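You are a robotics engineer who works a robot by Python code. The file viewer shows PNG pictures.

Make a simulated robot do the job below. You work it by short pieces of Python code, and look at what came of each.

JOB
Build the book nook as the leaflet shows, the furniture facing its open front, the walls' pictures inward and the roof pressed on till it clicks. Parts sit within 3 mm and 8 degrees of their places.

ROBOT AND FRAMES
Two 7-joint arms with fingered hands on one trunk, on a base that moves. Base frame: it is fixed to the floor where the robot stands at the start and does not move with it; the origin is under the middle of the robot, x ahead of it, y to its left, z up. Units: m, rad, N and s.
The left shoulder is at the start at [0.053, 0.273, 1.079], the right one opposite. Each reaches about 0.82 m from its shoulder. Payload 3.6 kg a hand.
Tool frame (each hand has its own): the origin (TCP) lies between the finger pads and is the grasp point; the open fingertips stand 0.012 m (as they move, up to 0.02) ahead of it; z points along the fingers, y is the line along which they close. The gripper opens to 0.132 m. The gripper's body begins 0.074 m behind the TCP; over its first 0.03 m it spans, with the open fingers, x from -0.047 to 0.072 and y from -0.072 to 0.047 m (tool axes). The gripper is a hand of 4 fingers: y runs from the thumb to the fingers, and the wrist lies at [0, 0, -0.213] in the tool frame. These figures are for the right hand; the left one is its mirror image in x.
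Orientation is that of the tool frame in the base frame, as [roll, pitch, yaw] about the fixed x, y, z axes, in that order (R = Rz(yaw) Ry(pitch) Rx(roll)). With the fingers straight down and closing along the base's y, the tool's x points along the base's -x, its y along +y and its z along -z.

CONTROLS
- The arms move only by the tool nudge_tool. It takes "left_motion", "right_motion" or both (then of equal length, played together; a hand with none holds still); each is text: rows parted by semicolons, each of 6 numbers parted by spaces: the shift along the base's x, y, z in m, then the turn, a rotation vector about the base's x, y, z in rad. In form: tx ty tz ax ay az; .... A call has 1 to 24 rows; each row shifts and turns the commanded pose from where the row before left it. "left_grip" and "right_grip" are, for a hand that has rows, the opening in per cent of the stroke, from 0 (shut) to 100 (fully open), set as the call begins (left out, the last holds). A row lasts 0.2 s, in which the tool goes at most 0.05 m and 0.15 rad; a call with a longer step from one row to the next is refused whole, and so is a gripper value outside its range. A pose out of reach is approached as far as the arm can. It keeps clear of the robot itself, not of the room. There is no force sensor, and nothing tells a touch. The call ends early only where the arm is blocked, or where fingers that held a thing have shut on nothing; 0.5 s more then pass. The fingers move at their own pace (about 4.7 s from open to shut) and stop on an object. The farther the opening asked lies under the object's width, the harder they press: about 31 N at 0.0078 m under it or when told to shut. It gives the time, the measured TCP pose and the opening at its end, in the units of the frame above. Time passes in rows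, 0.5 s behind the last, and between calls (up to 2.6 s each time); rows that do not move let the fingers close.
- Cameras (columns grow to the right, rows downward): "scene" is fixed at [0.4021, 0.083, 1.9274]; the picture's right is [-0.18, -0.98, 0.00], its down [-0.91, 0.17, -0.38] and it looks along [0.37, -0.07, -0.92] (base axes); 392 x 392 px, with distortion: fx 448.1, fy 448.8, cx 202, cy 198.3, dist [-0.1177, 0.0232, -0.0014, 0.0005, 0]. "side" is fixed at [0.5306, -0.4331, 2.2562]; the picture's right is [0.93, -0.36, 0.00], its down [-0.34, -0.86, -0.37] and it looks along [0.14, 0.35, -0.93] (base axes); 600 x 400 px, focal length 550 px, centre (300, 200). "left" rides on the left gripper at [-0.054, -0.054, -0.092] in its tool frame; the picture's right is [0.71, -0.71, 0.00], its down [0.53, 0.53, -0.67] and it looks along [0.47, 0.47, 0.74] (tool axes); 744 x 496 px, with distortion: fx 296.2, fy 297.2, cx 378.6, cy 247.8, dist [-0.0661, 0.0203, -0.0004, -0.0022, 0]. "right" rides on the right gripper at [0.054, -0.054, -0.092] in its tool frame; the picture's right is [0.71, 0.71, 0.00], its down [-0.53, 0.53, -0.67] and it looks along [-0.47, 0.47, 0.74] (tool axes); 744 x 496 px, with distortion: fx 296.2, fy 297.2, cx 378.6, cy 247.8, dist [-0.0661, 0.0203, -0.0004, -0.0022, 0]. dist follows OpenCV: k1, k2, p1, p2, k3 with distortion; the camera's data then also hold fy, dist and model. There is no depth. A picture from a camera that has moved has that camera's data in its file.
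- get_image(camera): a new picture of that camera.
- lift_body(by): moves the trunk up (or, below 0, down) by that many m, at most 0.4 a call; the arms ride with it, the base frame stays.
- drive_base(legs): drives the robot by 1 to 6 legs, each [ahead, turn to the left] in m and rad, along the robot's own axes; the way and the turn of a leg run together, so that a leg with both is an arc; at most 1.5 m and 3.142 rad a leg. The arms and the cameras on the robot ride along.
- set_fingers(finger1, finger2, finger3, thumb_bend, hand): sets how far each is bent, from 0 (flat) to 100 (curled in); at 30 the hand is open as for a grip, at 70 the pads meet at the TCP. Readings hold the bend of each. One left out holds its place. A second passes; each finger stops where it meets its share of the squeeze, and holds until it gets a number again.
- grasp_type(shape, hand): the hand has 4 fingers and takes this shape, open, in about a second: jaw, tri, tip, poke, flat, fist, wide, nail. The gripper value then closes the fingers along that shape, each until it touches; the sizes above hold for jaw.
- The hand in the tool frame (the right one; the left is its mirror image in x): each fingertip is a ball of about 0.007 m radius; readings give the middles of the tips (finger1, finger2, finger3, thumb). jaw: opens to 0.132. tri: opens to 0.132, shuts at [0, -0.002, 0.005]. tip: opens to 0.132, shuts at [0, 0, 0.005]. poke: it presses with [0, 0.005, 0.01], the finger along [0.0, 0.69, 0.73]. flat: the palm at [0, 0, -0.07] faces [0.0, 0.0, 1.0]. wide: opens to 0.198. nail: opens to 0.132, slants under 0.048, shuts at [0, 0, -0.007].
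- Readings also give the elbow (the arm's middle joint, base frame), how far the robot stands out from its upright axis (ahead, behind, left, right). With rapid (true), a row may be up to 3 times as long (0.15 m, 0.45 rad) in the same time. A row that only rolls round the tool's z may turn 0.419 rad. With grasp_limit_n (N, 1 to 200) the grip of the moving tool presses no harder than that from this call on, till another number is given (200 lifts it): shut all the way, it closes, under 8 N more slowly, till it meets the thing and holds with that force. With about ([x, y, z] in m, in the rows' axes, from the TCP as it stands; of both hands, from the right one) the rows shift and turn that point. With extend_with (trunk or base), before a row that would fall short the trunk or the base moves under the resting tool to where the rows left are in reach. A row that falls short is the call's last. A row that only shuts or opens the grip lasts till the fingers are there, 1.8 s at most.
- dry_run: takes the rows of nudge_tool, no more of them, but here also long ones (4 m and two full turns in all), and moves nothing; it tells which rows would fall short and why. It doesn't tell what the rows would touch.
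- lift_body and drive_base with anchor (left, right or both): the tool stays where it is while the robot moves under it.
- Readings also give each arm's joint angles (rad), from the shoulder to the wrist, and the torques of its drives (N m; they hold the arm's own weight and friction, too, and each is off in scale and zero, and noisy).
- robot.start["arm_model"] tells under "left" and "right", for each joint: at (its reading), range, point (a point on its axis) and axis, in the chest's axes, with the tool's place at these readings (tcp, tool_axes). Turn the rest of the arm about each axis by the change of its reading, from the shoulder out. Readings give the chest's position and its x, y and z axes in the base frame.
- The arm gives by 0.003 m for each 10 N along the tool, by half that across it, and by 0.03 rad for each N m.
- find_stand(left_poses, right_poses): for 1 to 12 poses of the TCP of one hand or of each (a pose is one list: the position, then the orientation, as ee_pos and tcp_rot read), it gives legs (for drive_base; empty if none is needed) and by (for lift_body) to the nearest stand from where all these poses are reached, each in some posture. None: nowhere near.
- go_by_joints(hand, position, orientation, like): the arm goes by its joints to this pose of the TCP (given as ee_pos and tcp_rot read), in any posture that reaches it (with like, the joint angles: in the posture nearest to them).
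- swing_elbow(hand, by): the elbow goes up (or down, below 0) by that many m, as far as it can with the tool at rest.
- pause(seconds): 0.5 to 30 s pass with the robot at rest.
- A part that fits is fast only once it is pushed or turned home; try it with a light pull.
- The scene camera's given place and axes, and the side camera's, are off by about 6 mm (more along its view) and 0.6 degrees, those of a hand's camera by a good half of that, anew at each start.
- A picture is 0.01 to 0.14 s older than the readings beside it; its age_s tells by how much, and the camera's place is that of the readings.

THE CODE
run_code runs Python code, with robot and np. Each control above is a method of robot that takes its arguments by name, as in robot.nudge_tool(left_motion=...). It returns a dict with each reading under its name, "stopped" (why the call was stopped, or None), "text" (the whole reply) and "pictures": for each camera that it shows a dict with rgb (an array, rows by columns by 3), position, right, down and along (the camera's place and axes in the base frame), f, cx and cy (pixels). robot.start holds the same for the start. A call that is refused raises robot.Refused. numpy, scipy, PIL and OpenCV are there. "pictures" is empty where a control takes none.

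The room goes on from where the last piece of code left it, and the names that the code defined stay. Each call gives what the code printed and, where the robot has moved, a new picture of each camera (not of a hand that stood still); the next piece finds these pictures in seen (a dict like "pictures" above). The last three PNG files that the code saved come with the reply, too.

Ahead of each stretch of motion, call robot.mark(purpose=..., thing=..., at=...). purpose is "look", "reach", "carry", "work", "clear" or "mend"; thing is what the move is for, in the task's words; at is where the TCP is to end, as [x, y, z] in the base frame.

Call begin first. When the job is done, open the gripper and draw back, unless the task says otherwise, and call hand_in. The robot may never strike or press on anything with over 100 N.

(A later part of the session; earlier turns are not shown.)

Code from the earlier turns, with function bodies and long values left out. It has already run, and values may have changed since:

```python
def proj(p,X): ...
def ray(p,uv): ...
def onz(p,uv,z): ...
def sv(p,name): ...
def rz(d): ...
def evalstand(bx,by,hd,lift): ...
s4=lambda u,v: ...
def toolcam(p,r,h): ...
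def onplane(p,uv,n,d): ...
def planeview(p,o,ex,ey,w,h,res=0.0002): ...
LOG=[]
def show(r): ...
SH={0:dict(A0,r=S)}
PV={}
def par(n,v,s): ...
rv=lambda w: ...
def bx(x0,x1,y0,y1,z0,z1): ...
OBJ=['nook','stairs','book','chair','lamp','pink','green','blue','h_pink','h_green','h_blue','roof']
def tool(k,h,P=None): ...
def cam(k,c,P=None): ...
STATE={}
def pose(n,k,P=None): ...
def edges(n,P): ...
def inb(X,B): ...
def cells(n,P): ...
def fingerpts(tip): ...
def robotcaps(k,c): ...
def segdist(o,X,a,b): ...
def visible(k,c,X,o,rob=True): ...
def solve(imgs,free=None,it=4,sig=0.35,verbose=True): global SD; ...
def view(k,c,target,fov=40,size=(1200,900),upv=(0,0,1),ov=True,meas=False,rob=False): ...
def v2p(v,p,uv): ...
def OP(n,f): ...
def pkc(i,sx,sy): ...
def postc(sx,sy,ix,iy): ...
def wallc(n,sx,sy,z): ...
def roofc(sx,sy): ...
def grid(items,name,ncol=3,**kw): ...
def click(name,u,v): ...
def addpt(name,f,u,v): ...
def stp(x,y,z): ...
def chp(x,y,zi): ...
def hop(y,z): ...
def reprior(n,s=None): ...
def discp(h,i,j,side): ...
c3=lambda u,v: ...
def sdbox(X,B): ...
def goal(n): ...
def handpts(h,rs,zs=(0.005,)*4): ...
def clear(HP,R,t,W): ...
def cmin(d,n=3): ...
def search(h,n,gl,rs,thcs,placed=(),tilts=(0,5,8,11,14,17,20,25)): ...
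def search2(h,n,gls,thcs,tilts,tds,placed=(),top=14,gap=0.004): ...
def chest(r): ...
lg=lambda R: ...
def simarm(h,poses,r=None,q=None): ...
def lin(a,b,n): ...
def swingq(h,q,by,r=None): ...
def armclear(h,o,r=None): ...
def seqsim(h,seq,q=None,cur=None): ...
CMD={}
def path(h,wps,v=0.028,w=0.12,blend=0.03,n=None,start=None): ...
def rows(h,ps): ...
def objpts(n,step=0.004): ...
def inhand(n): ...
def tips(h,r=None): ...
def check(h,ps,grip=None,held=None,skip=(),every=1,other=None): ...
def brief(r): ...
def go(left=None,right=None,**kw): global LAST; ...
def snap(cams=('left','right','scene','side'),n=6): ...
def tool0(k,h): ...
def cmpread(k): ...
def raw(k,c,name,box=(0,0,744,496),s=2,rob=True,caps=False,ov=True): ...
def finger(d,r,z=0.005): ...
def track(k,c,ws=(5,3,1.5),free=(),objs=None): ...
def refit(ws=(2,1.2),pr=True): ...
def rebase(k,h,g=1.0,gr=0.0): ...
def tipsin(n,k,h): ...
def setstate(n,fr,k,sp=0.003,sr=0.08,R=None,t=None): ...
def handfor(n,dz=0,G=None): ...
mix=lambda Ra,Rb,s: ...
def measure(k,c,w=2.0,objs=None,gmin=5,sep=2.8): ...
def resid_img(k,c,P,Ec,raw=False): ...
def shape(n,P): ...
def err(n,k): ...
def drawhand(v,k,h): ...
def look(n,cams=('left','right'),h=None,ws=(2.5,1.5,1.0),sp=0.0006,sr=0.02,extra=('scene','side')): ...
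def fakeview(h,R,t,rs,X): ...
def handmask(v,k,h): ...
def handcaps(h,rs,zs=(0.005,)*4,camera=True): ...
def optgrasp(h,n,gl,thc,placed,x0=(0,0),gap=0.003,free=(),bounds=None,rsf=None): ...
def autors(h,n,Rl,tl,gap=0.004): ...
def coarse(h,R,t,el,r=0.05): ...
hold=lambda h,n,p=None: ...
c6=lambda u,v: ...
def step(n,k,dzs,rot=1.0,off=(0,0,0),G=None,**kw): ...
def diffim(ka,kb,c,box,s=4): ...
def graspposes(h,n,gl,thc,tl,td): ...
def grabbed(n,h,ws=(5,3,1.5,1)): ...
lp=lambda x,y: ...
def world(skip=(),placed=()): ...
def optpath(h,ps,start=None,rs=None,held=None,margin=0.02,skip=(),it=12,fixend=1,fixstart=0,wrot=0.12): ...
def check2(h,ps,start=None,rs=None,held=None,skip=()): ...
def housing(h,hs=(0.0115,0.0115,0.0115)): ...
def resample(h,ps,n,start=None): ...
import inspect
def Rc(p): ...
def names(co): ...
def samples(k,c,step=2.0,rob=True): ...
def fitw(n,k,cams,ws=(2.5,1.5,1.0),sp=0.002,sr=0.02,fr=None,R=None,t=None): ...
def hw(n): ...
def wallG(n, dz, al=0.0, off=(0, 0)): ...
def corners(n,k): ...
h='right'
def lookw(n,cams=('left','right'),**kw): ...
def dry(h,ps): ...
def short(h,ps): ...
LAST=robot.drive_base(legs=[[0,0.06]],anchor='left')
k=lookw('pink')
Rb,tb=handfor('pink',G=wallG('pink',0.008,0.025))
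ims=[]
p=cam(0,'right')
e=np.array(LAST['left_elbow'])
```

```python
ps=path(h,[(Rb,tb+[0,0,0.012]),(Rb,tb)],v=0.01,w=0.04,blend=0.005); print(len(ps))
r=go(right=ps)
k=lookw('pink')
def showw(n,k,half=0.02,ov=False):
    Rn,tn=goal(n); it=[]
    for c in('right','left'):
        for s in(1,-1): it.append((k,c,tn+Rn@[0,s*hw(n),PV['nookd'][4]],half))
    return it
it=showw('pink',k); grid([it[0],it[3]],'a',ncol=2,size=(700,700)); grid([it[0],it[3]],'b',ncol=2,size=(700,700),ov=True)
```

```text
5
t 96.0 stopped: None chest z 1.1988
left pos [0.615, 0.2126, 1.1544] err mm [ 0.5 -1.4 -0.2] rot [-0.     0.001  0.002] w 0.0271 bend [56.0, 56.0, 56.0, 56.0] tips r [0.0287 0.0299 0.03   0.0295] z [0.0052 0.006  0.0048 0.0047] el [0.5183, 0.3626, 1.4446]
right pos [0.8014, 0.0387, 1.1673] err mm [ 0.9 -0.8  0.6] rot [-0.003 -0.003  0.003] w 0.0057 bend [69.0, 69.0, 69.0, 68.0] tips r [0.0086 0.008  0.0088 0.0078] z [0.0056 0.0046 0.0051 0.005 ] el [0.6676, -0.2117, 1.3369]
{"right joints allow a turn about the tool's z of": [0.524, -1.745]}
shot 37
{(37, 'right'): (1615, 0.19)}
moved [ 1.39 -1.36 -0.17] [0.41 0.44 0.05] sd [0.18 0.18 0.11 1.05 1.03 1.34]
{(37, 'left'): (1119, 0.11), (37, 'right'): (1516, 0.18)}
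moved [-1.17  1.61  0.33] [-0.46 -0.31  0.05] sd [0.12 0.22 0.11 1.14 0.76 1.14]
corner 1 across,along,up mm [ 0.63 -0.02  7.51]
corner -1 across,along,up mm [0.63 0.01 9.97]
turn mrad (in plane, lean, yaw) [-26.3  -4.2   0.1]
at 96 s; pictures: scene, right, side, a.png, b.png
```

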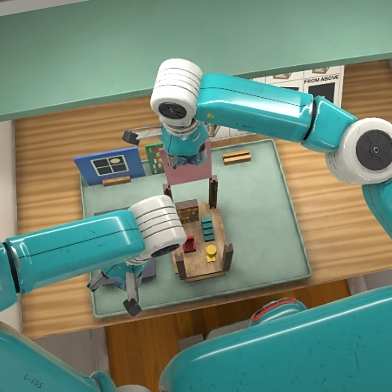

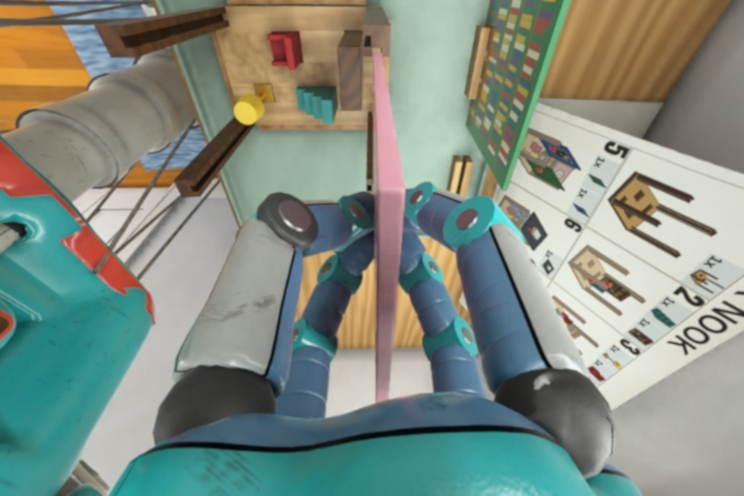

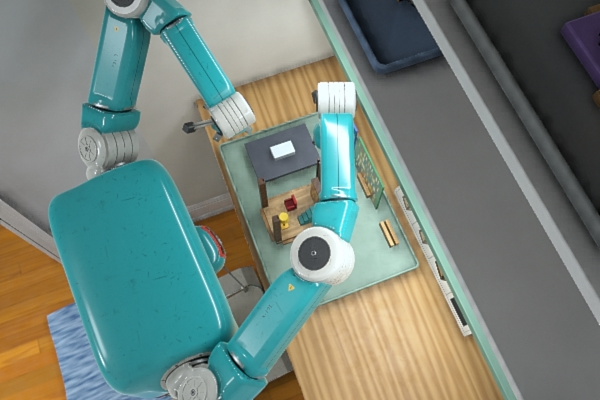

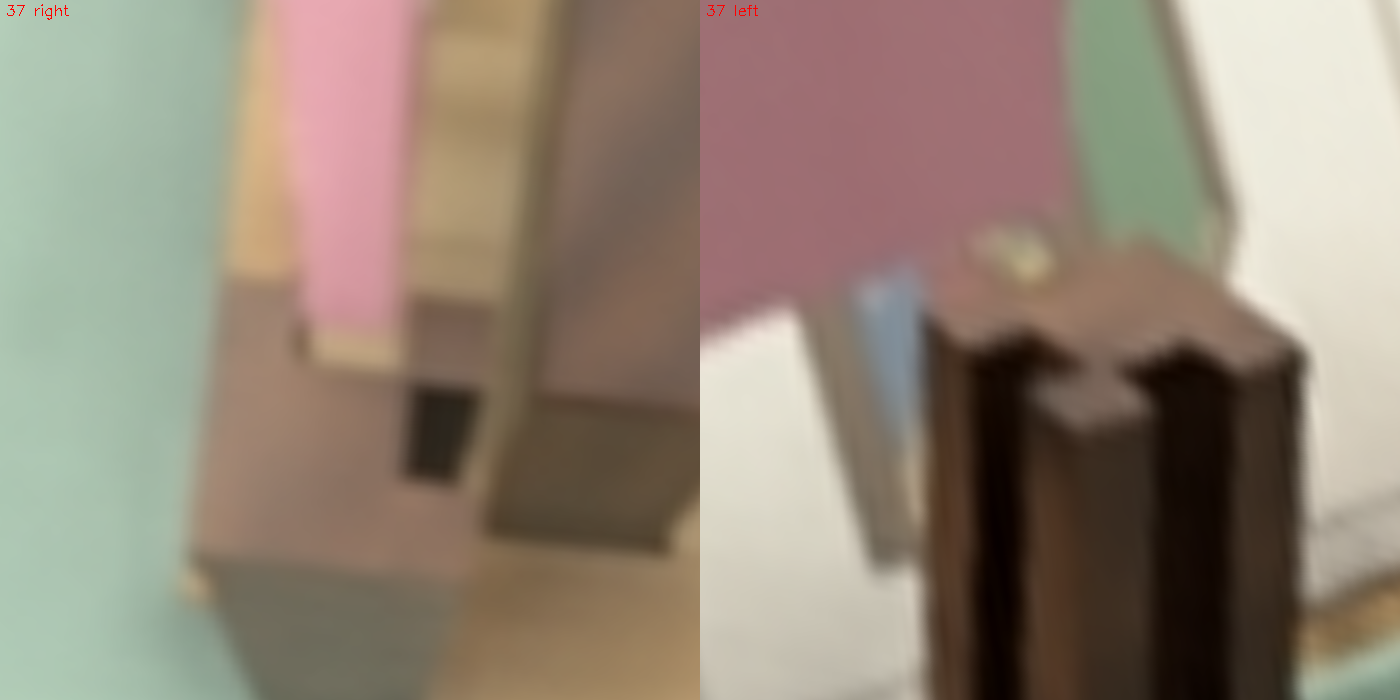

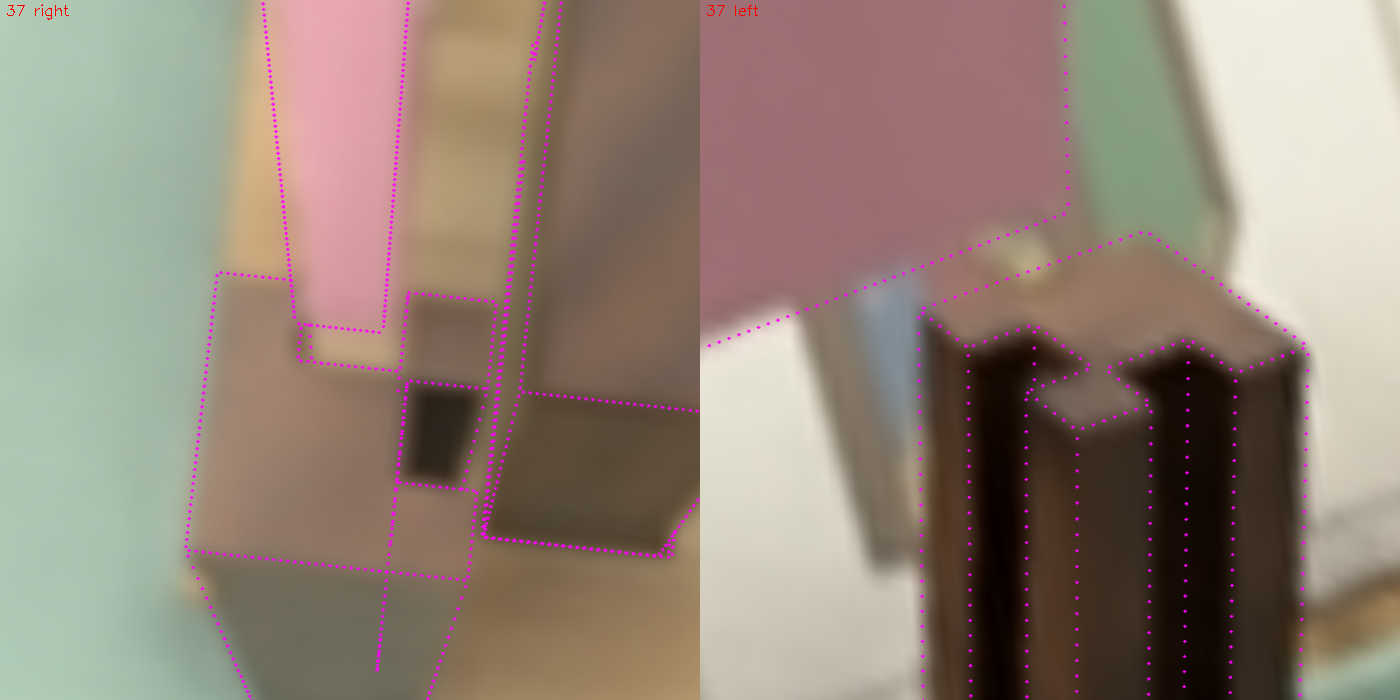

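```python
for kk in(35,36,37):
    im=SH[kk]['right']['rgb'].astype(float); print(kk)
    for v_ in(52,54,56,60):
        print(v_,' '.join('%3d/%3d'%(im[v_,u,0],im[v_,u,2]) for u in range(369,387)))
st=SH[36]['state']['pink']
for kk in(35,36,37): SH[kk]['state']['pink']=st
STATE['pink']=st; imgs=[(kk,c) for kk in(35,36,37) for c in('left','right')]
for w_ in(1.5,1.0):
    for a in imgs: measure(*a,w_,sep=2.4)
    solve(imgs,free=[st[1]],it=2)
corners('pink',37); print(PV[st[1]],SD[st[1]])
for kk in(35,36,37): print(kk,proj(cam(kk,'right'),np.array([wallc('pink',s,1,0)(PV,kk) for s in(-1,1)])).round(2))
R,t=pose('pink',36)
grid([(kk,'right',wallc('pink',0,1,0)(PV,kk),0.015) for kk in(35,36,37)],'b',ncol=3,size=(500,500),ov=True)
```

```text
35
52 149/101 177/121 188/128 190/131 197/139 205/148 210/154 211/155 212/156 213/156 214/154 215/153 216/151 215/146 213/144 211/142 209/141 201/137
54 148/ 99 176/120 185/127 188/131 199/144 212/158 219/165 220/166 221/168 221/167 221/166 221/164 220/158 216/151 212/143 209/140 208/140 199/135
56 154/102 174/116 177/120 181/126 197/144 213/161 221/167 223/170 223/169 224/170 225/171 225/168 221/162 214/151 208/142 206/138 206/139 198/134
60 164/105 180/117 183/120 187/128 202/147 217/165 226/173 228/175 229/175 230/176 230/177 231/176 227/170 219/158 208/142 201/132 197/128 189/122
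36
52 120/ 78 122/ 79 125/ 81 139/ 94 164/118 185/137 192/144 194/145 194/146 196/147 198/148 191/141 175/124 161/110 156/106 148/ 98 134/ 86 147/ 99
54 124/ 80 125/ 80 129/ 83 146/ 99 177/128 200/151 209/158 211/159 213/160 214/162 215/163 211/159 194/142 173/120 161/109 154/103 147/ 97 152/102
56 126/ 80 125/ 80 127/ 82 145/ 99 177/128 201/151 210/159 213/160 213/162 216/163 217/164 214/162 203/150 182/128 169/114 165/110 163/108 162/109
60 122/ 80 121/ 80 122/ 81 139/ 96 172/126 201/151 213/160 215/162 216/163 218/165 220/167 221/168 219/165 208/152 195/135 189/126 188/124 186/121
37
52 120/ 81 121/ 80 134/ 89 157/108 178/126 190/136 194/140 197/142 198/142 198/143 198/144 186/135 164/115 156/110 158/113 158/112 157/111 157/112
54 116/ 75 118/ 75 131/ 86 156/108 180/130 196/145 204/152 205/153 206/153 206/154 208/155 205/154 191/141 170/122 158/111 156/109 156/109 157/110
56 141/ 92 142/ 92 150/ 98 166/114 186/134 201/150 208/156 211/158 212/159 212/159 214/160 212/159 200/146 180/124 174/115 176/114 178/115 178/116
60 165/107 168/109 170/112 174/118 187/132 202/149 211/158 213/160 215/162 216/163 218/164 220/165 217/159 210/146 201/130 200/124 202/122 202/123
{(35, 'left'): (1134, 0.12), (35, 'right'): (1141, 0.19), (36, 'left'): (1114, 0.11), (36, 'right'): (1311, 0.17), (37, 'left'): (1120, 0.11), (37, 'right'): (1587, 0.19)}
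{(35, 'left'): (1132, 0.11), (35, 'right'): (1129, 0.18), (36, 'left'): (1114, 0.12), (36, 'right'): (1296, 0.17), (37, 'left'): (1120, 0.11), (37, 'right'): (1504, 0.18)}
corner 1 across,along,up mm [0.34 0.02 7.62]
corner -1 across,along,up mm [ 0.46  0.05 10.12]
turn mrad (in plane, lean, yaw) [-26.8  -2.4   1.3]
[-0.0021 -0.0001  0.1128 -0.0013  0.0007 -0.0007] [0.0001 0.0001 0.0001 0.0005 0.0004 0.0006]
35 [[373.13  51.38]
 [381.41  51.49]]
36 [[373.13  51.38]
 [381.41  51.49]]
37 [[373.13  51.38]
 [381.41  51.49]]
at 96 s; pictures: b.png
```

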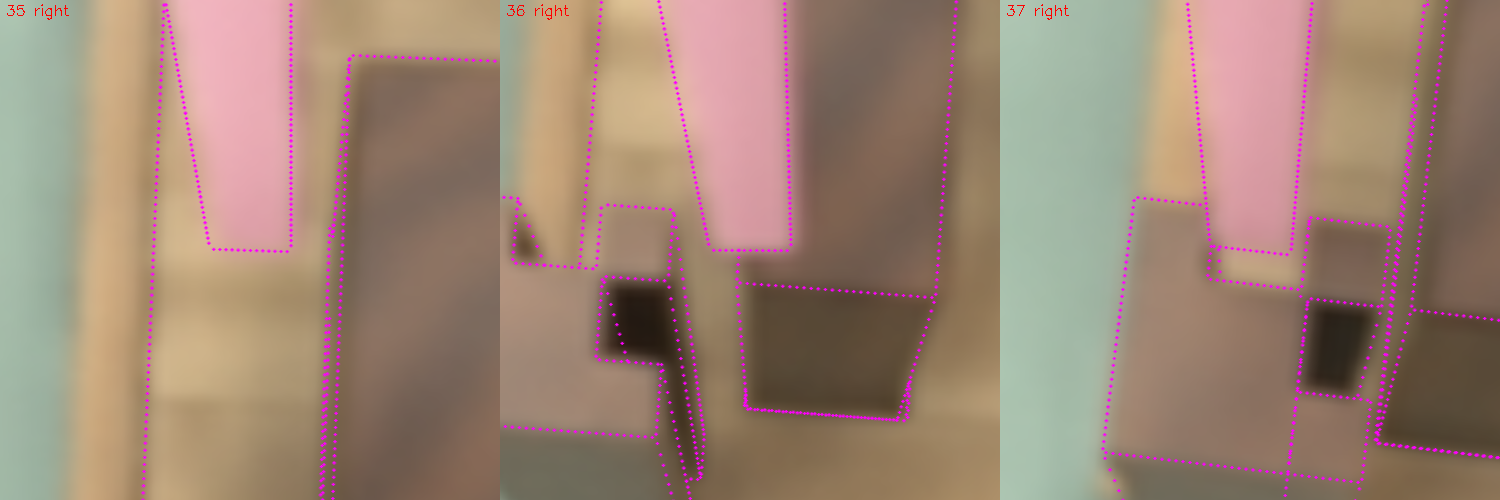

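```python
def lookw(n,cams=('left','right'),sp=0.0003,sr=0.003,ws=(1.5,1.0),first=False):
    k=snap(); h=STATE[n][0]
    for c in cams: track(k,c,(4,2,1.2),objs=[o for o in OBJ if o!=n])
    if first: fitw(n,k,(h,),ws=(4,2.5),sp=0.001,sr=0.02)
    fitw(n,k,cams,ws=ws,sp=sp,sr=sr); corners(n,k); return k
def movew(n,ds,rot=(0,0,0),piv=None):
    # ds: cumulative shifts (across, along, up) in mm; rot: turn (mrad) about piv, spread over the rows
    h=STATE[n][0]; Rn,_=goal(n); R0_,t0_=CMD[h]; piv=pose(n,None)[1] if piv is None else piv; out=[]
    for i,d in enumerate(ds):
        Q=rv(Rn@np.array(rot)*1e-3*(i+1)/len(ds)); out.append((Q@R0_,piv+Q@(t0_-piv)+Rn@np.array(d)*1e-3))
    return out
r=go(right=movew('pink',[(-0.15,0,-2),(-0.3,0,-4.5),(-0.3,0,-6.5)]))
k=lookw('pink')
it=showw('pink',k); grid([it[0],it[3]],'a',ncol=2,size=(600,600)); grid([it[0],it[3]],'b',ncol=2,size=(600,600),ov=True)
```

```text
t 97.1 stopped: None chest z 1.1988
left pos [0.615, 0.2126, 1.1544] err mm [ 0.5 -1.4 -0.2] rot [-0.     0.001  0.002] w 0.0271 bend [56.0, 56.0, 56.0, 56.0] tips r [0.0287 0.0299 0.03   0.0295] z [0.0052 0.006  0.0048 0.0047] el [0.5183, 0.3626, 1.4446]
right pos [0.7998, 0.0394, 1.161] err mm [-0.4 -0.1  0.8] rot [-0.003 -0.003  0.003] w 0.0057 bend [69.0, 69.0, 69.0, 68.0] tips r [0.0086 0.008  0.0088 0.0078] z [0.0056 0.0046 0.0051 0.005 ] el [0.6708, -0.2133, 1.3331]
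{"right joints allow a turn about the tool's z of": [1.047, -1.745]}
shot 38
{(38, 'left'): (1119, 0.12), (38, 'right'): (1516, 0.17)}
moved [0.06 0.02 0.03] [0.   0.05 0.04] sd [0.12 0.18 0.1  0.94 0.73 1.06]
corner 1 across,along,up mm [0.16 0.2  1.37]
corner -1 across,along,up mm [0.22 0.24 3.77]
turn mrad (in plane, lean, yaw) [-25.7  -3.1   0.7]
at 97 s; pictures: scene, right, side, a.png, b.png
```

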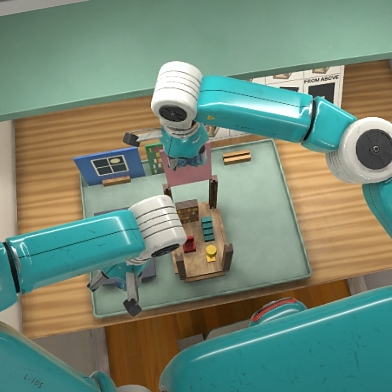

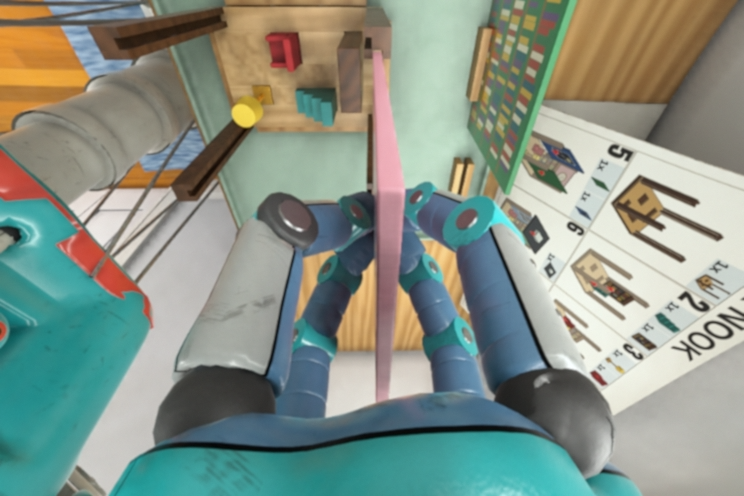

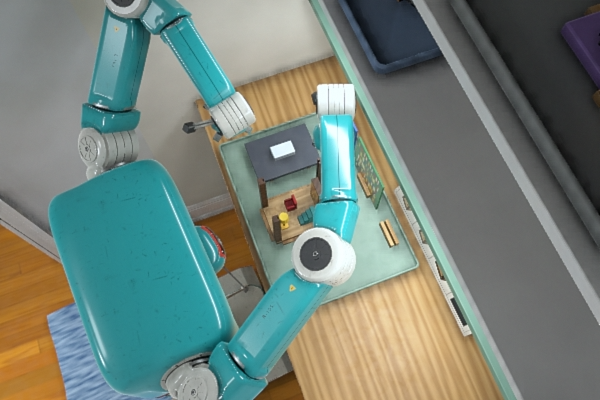

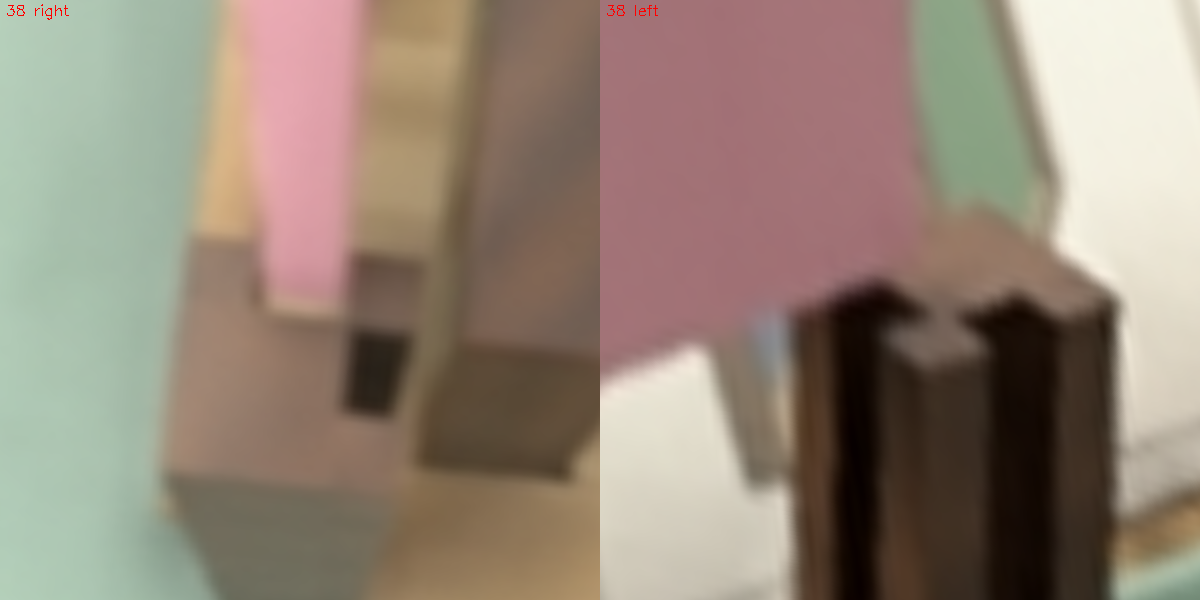

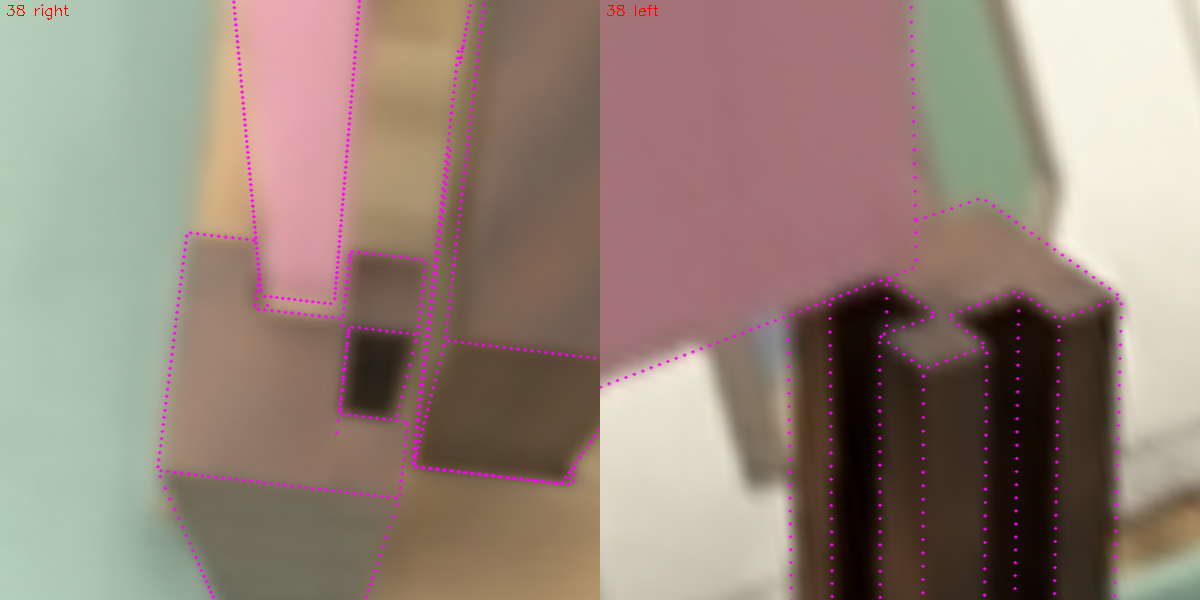

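```python
tq=np.array(LAST['right_joint torques'])
r=go(right=movew('pink',[(0,0,-1.5),(0,0,-3.2),(0,0,-5.2),(0,0,-7.2)]))
k=lookw('pink'); print(np.array(LAST['right_joint torques'])-tq)
it=showw('pink',k); grid([it[0],it[3]],'a',ncol=2,size=(600,600))
```

```text
t 98.4 stopped: None chest z 1.1988
left pos [0.615, 0.2126, 1.1544] err mm [ 0.5 -1.4 -0.2] rot [-0.     0.001  0.002] w 0.0271 bend [56.0, 56.0, 56.0, 56.0] tips r [0.0287 0.0299 0.03   0.0295] z [0.0052 0.006  0.0048 0.0047] el [0.5183, 0.3626, 1.4446]
right pos [0.7999, 0.0394, 1.1533] err mm [-0.3 -0.1  0.3] rot [-0.003 -0.003  0.003] w 0.0057 bend [69.0, 69.0, 69.0, 68.0] tips r [0.0086 0.008  0.0093 0.0078] z [0.0056 0.0046 0.0047 0.005 ] el [0.6684, -0.215, 1.3291]
{"right joints allow a turn about the tool's z of": [1.571, -1.745]}
shot 39
{(39, 'left'): (1110, 0.12), (39, 'right'): (1588, 0.18)}
moved [-0.19  0.03  0.1 ] [ 0.   -0.13  0.03] sd [0.12 0.18 0.1  0.94 0.76 1.08]
corner 1 across,along,up mm [ 0.93  0.09 -5.79]
corner -1 across,along,up mm [ 0.93  0.12 -3.21]
turn mrad (in plane, lean, yaw) [-27.6  -1.   -0. ]
[-0.01 -0.31  0.02 -0.16 -0.04  0.03 -0.03]
at 98 s; pictures: scene, right, side, a.png
```

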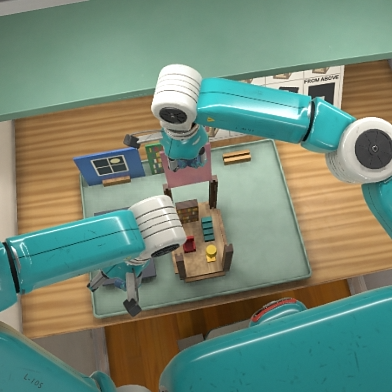

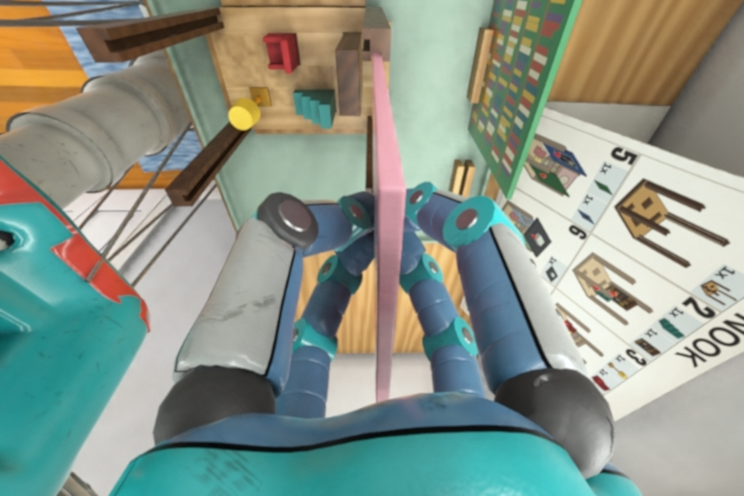

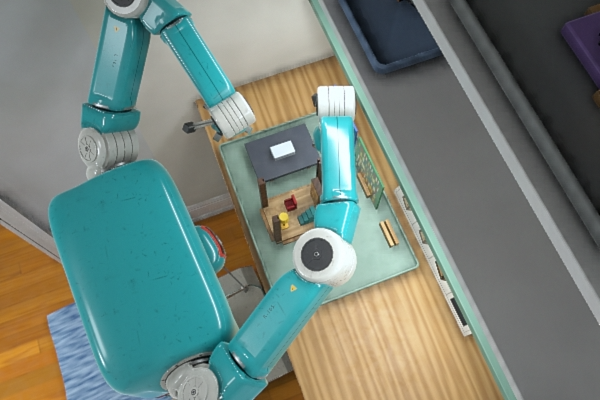

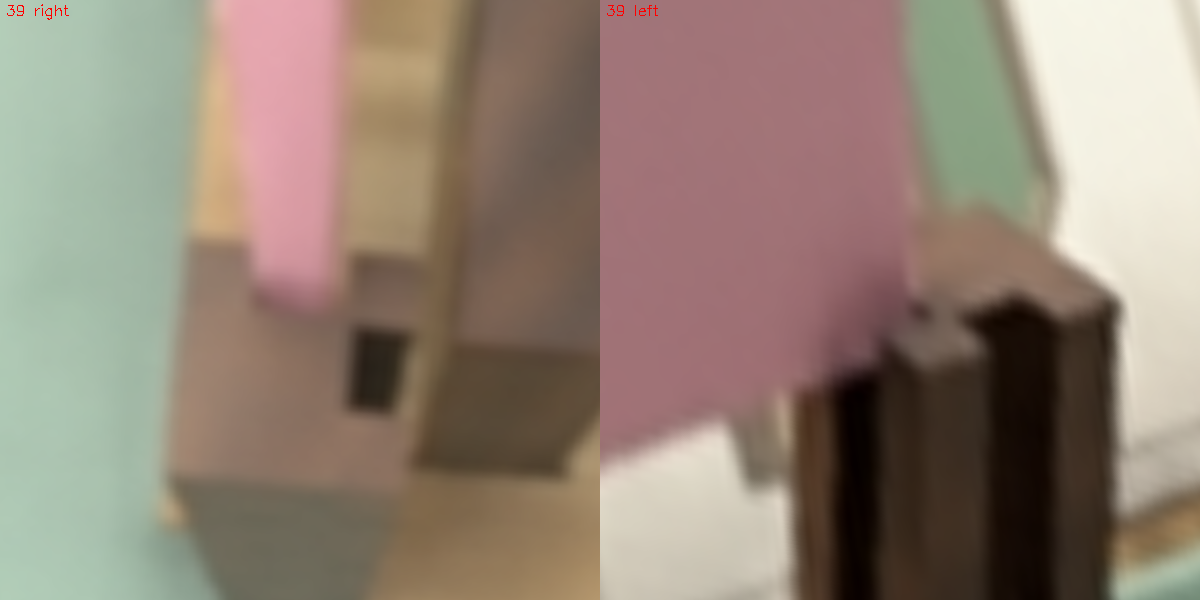

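```python
def slide(n,dzs,rot,off,ramp=22):
    h=STATE[n][0]; Rn,_=goal(n); R0_,t0_=CMD[h]; piv=pose(n,None)[1]; out=[]
    for z in dzs:
        f=min(1,z/ramp); Q=rv(Rn@np.array(rot)*1e-3*f); out.append((Q@R0_,piv+Q@(t0_-piv)+Rn@np.array([off[0]*f,off[1]*f,-z])*1e-3))
    return out
ps=slide('pink',[3,8,15,24,34,45,56,65,70],(26.5,2,0),(-0.5,-0.1)); print(short(h,ps))
r=go(right=ps)
k=lookw('pink',sp=0.0006,sr=0.006); print(np.array(LAST['right_joint torques'])-tq)
raw(k,'right','a',box=(260,0,500,420),s=2); raw(k,'left','b',box=(0,246,250,496),s=4)
```

```text
None
t 100.7 stopped: None chest z 1.1988
left pos [0.6151, 0.2126, 1.1544] err mm [ 0.6 -1.4 -0.2] rot [-0.     0.001  0.002] w 0.0271 bend [56.0, 56.0, 56.0, 56.0] tips r [0.0287 0.0299 0.03   0.0295] z [0.0052 0.006  0.0048 0.0047] el [0.5183, 0.3626, 1.4446]
right pos [0.7996, 0.0367, 1.0831] err mm [-0.3  0.3  0. ] rot [-0.004 -0.     0.003] w 0.0057 bend [69.0, 69.0, 69.0, 68.0] tips r [0.0086 0.008  0.0094 0.0078] z [0.0056 0.0046 0.0058 0.005 ] el [0.6914, -0.2331, 1.2934]
{"right joints allow a turn about the tool's z of": [3.84, -1.92]}
shot 40
{(40, 'left'): (1007, 0.12), (40, 'right'): (1840, 0.18)}
moved [ 0.79  0.44 -0.01] [-0.22  0.41  0.03] sd [0.21 0.27 0.12 1.36 1.19 1.07]
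corner 1 across,along,up mm [  0.35  -0.09 -75.72]
corner -1 across,along,up mm [  0.36  -0.09 -75.59]
turn mrad (in plane, lean, yaw) [-1.4 -3.1  0.1]
[ 0.77 -0.88  0.8   0.16  0.13  0.01 -0.05]
at 101 s; pictures: scene, right, side, a.png, b.png
```

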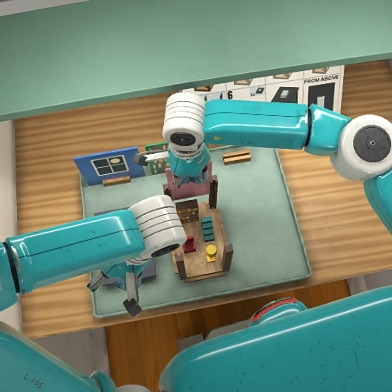

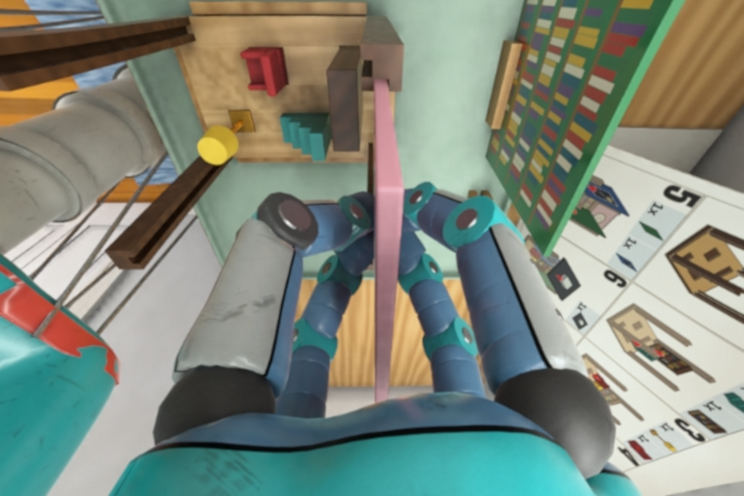

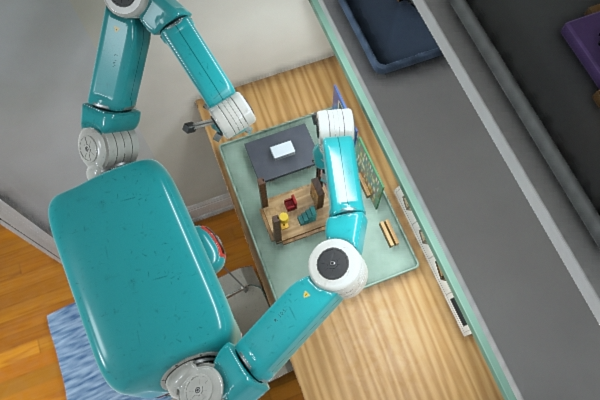

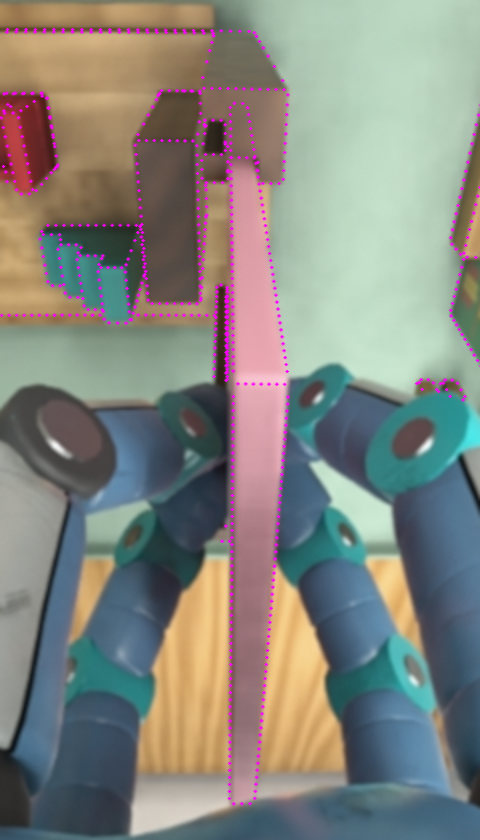

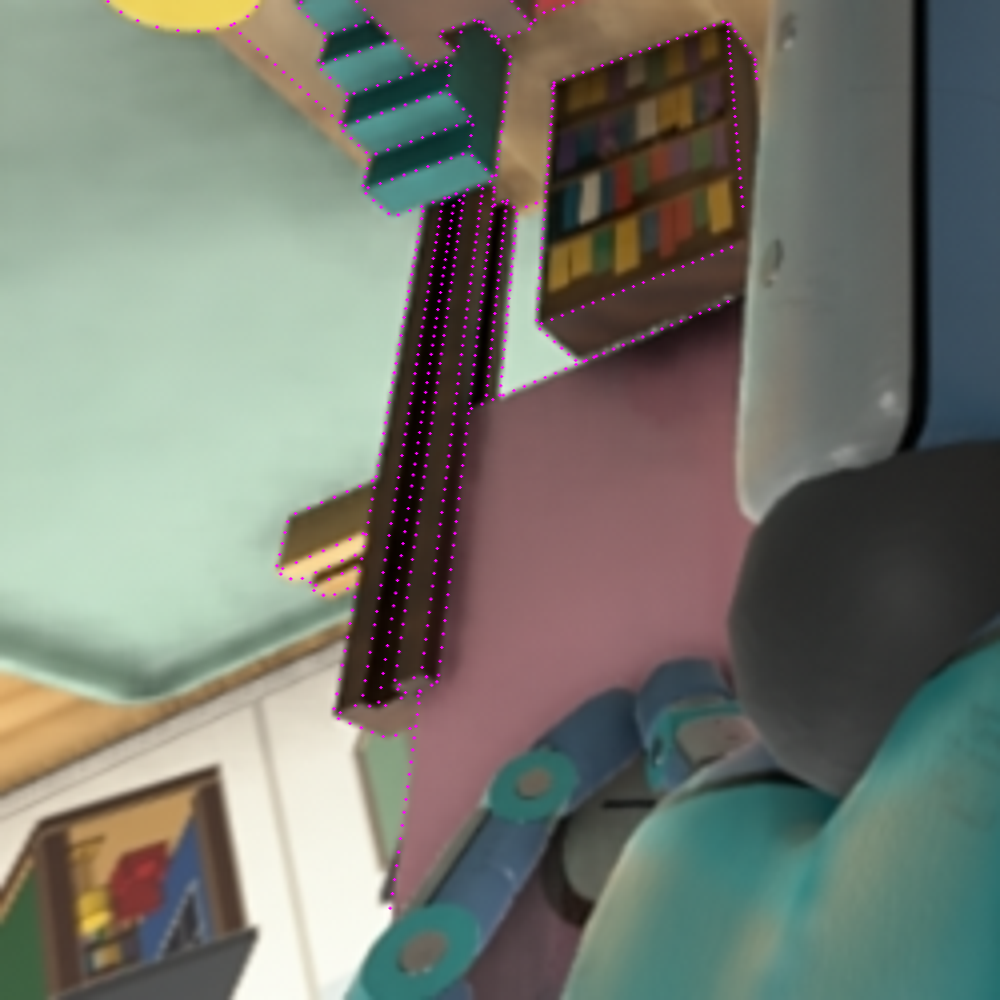

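```python
ps=slide('pink',[5,14,27,41,55,67,76,81,83.5,85.0],(1,1,0),(0,0)); print(short(h,ps)); check(h,ps[-2:],held='pink')
r=go(right=ps)
k=lookw('pink',sp=0.0006,sr=0.006); print(np.array(LAST['right_joint torques'])-tq); err('pink',k)
raw(k,'right','a',box=(260,0,500,420),s=2,ov=False); raw(k,'left','b',box=(0,246,250,496),s=4,ov=False)
```

```text
None
0 [0.8   0.036 1.   ] el [ 0.699 -0.235  1.25 ] [('book', 7.9), ('nook', 15.7), ('shelf', 45.5)] [('nook', -4.3), ('book', 9.2)]
1 [0.8   0.036 0.998] el [ 0.699 -0.235  1.249] [('book', 6.5), ('nook', 15.7), ('shelf', 46.5)] [('nook', -4.4), ('book', 9.2)]
q [ 1.75  0.14 -1.49  1.06 -1.37  1.41 -1.04] q7 range -1.04 -1.04 q6 max 1.41 q3 min -1.49
t 103.2 stopped: None chest z 1.1988
left pos [0.6151, 0.2126, 1.1544] err mm [ 0.6 -1.4 -0.2] rot [-0.     0.001  0.002] w 0.0271 bend [56.0, 56.0, 56.0, 56.0] tips r [0.0287 0.0299 0.03   0.0295] z [0.0052 0.006  0.0048 0.0047] el [0.5183, 0.3626, 1.4446]
right pos [0.7997, 0.0353, 0.9982] err mm [-0.3 -1.   0.1] rot [ 0.003 -0.001  0.004] w 0.0059 bend [69.0, 69.0, 69.0, 68.0] tips r [0.0086 0.008  0.0094 0.0078] z [0.0056 0.0046 0.0058 0.005 ] el [0.6987, -0.2344, 1.2502]
{"right joints allow a turn about the tool's z of": [4.014, -1.92]}
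shot 41
{(41, 'left'): (904, 0.12), (41, 'right'): (1820, 0.17)}
moved [ 0.03 -0.07  0.27] [-0.07 -0.07 -0.01] sd [0.52 0.52 0.22 4.63 4.66 1.19]
corner 1 across,along,up mm [   0.22    0.88 -160.14]
corner -1 across,along,up mm [   0.22    0.88 -160.67]
turn mrad (in plane, lean, yaw) [ 5.6 -3.6 -0. ]
[ 1.09 -1.97  1.08  0.49  0.11  0.05 -0.08]
pink off goal mm [ 0.22  0.88 -0.32] rot deg [ 0.32 -0.21 -0.  ]
at 103 s; pictures: scene, right, side, a.png, b.png
```

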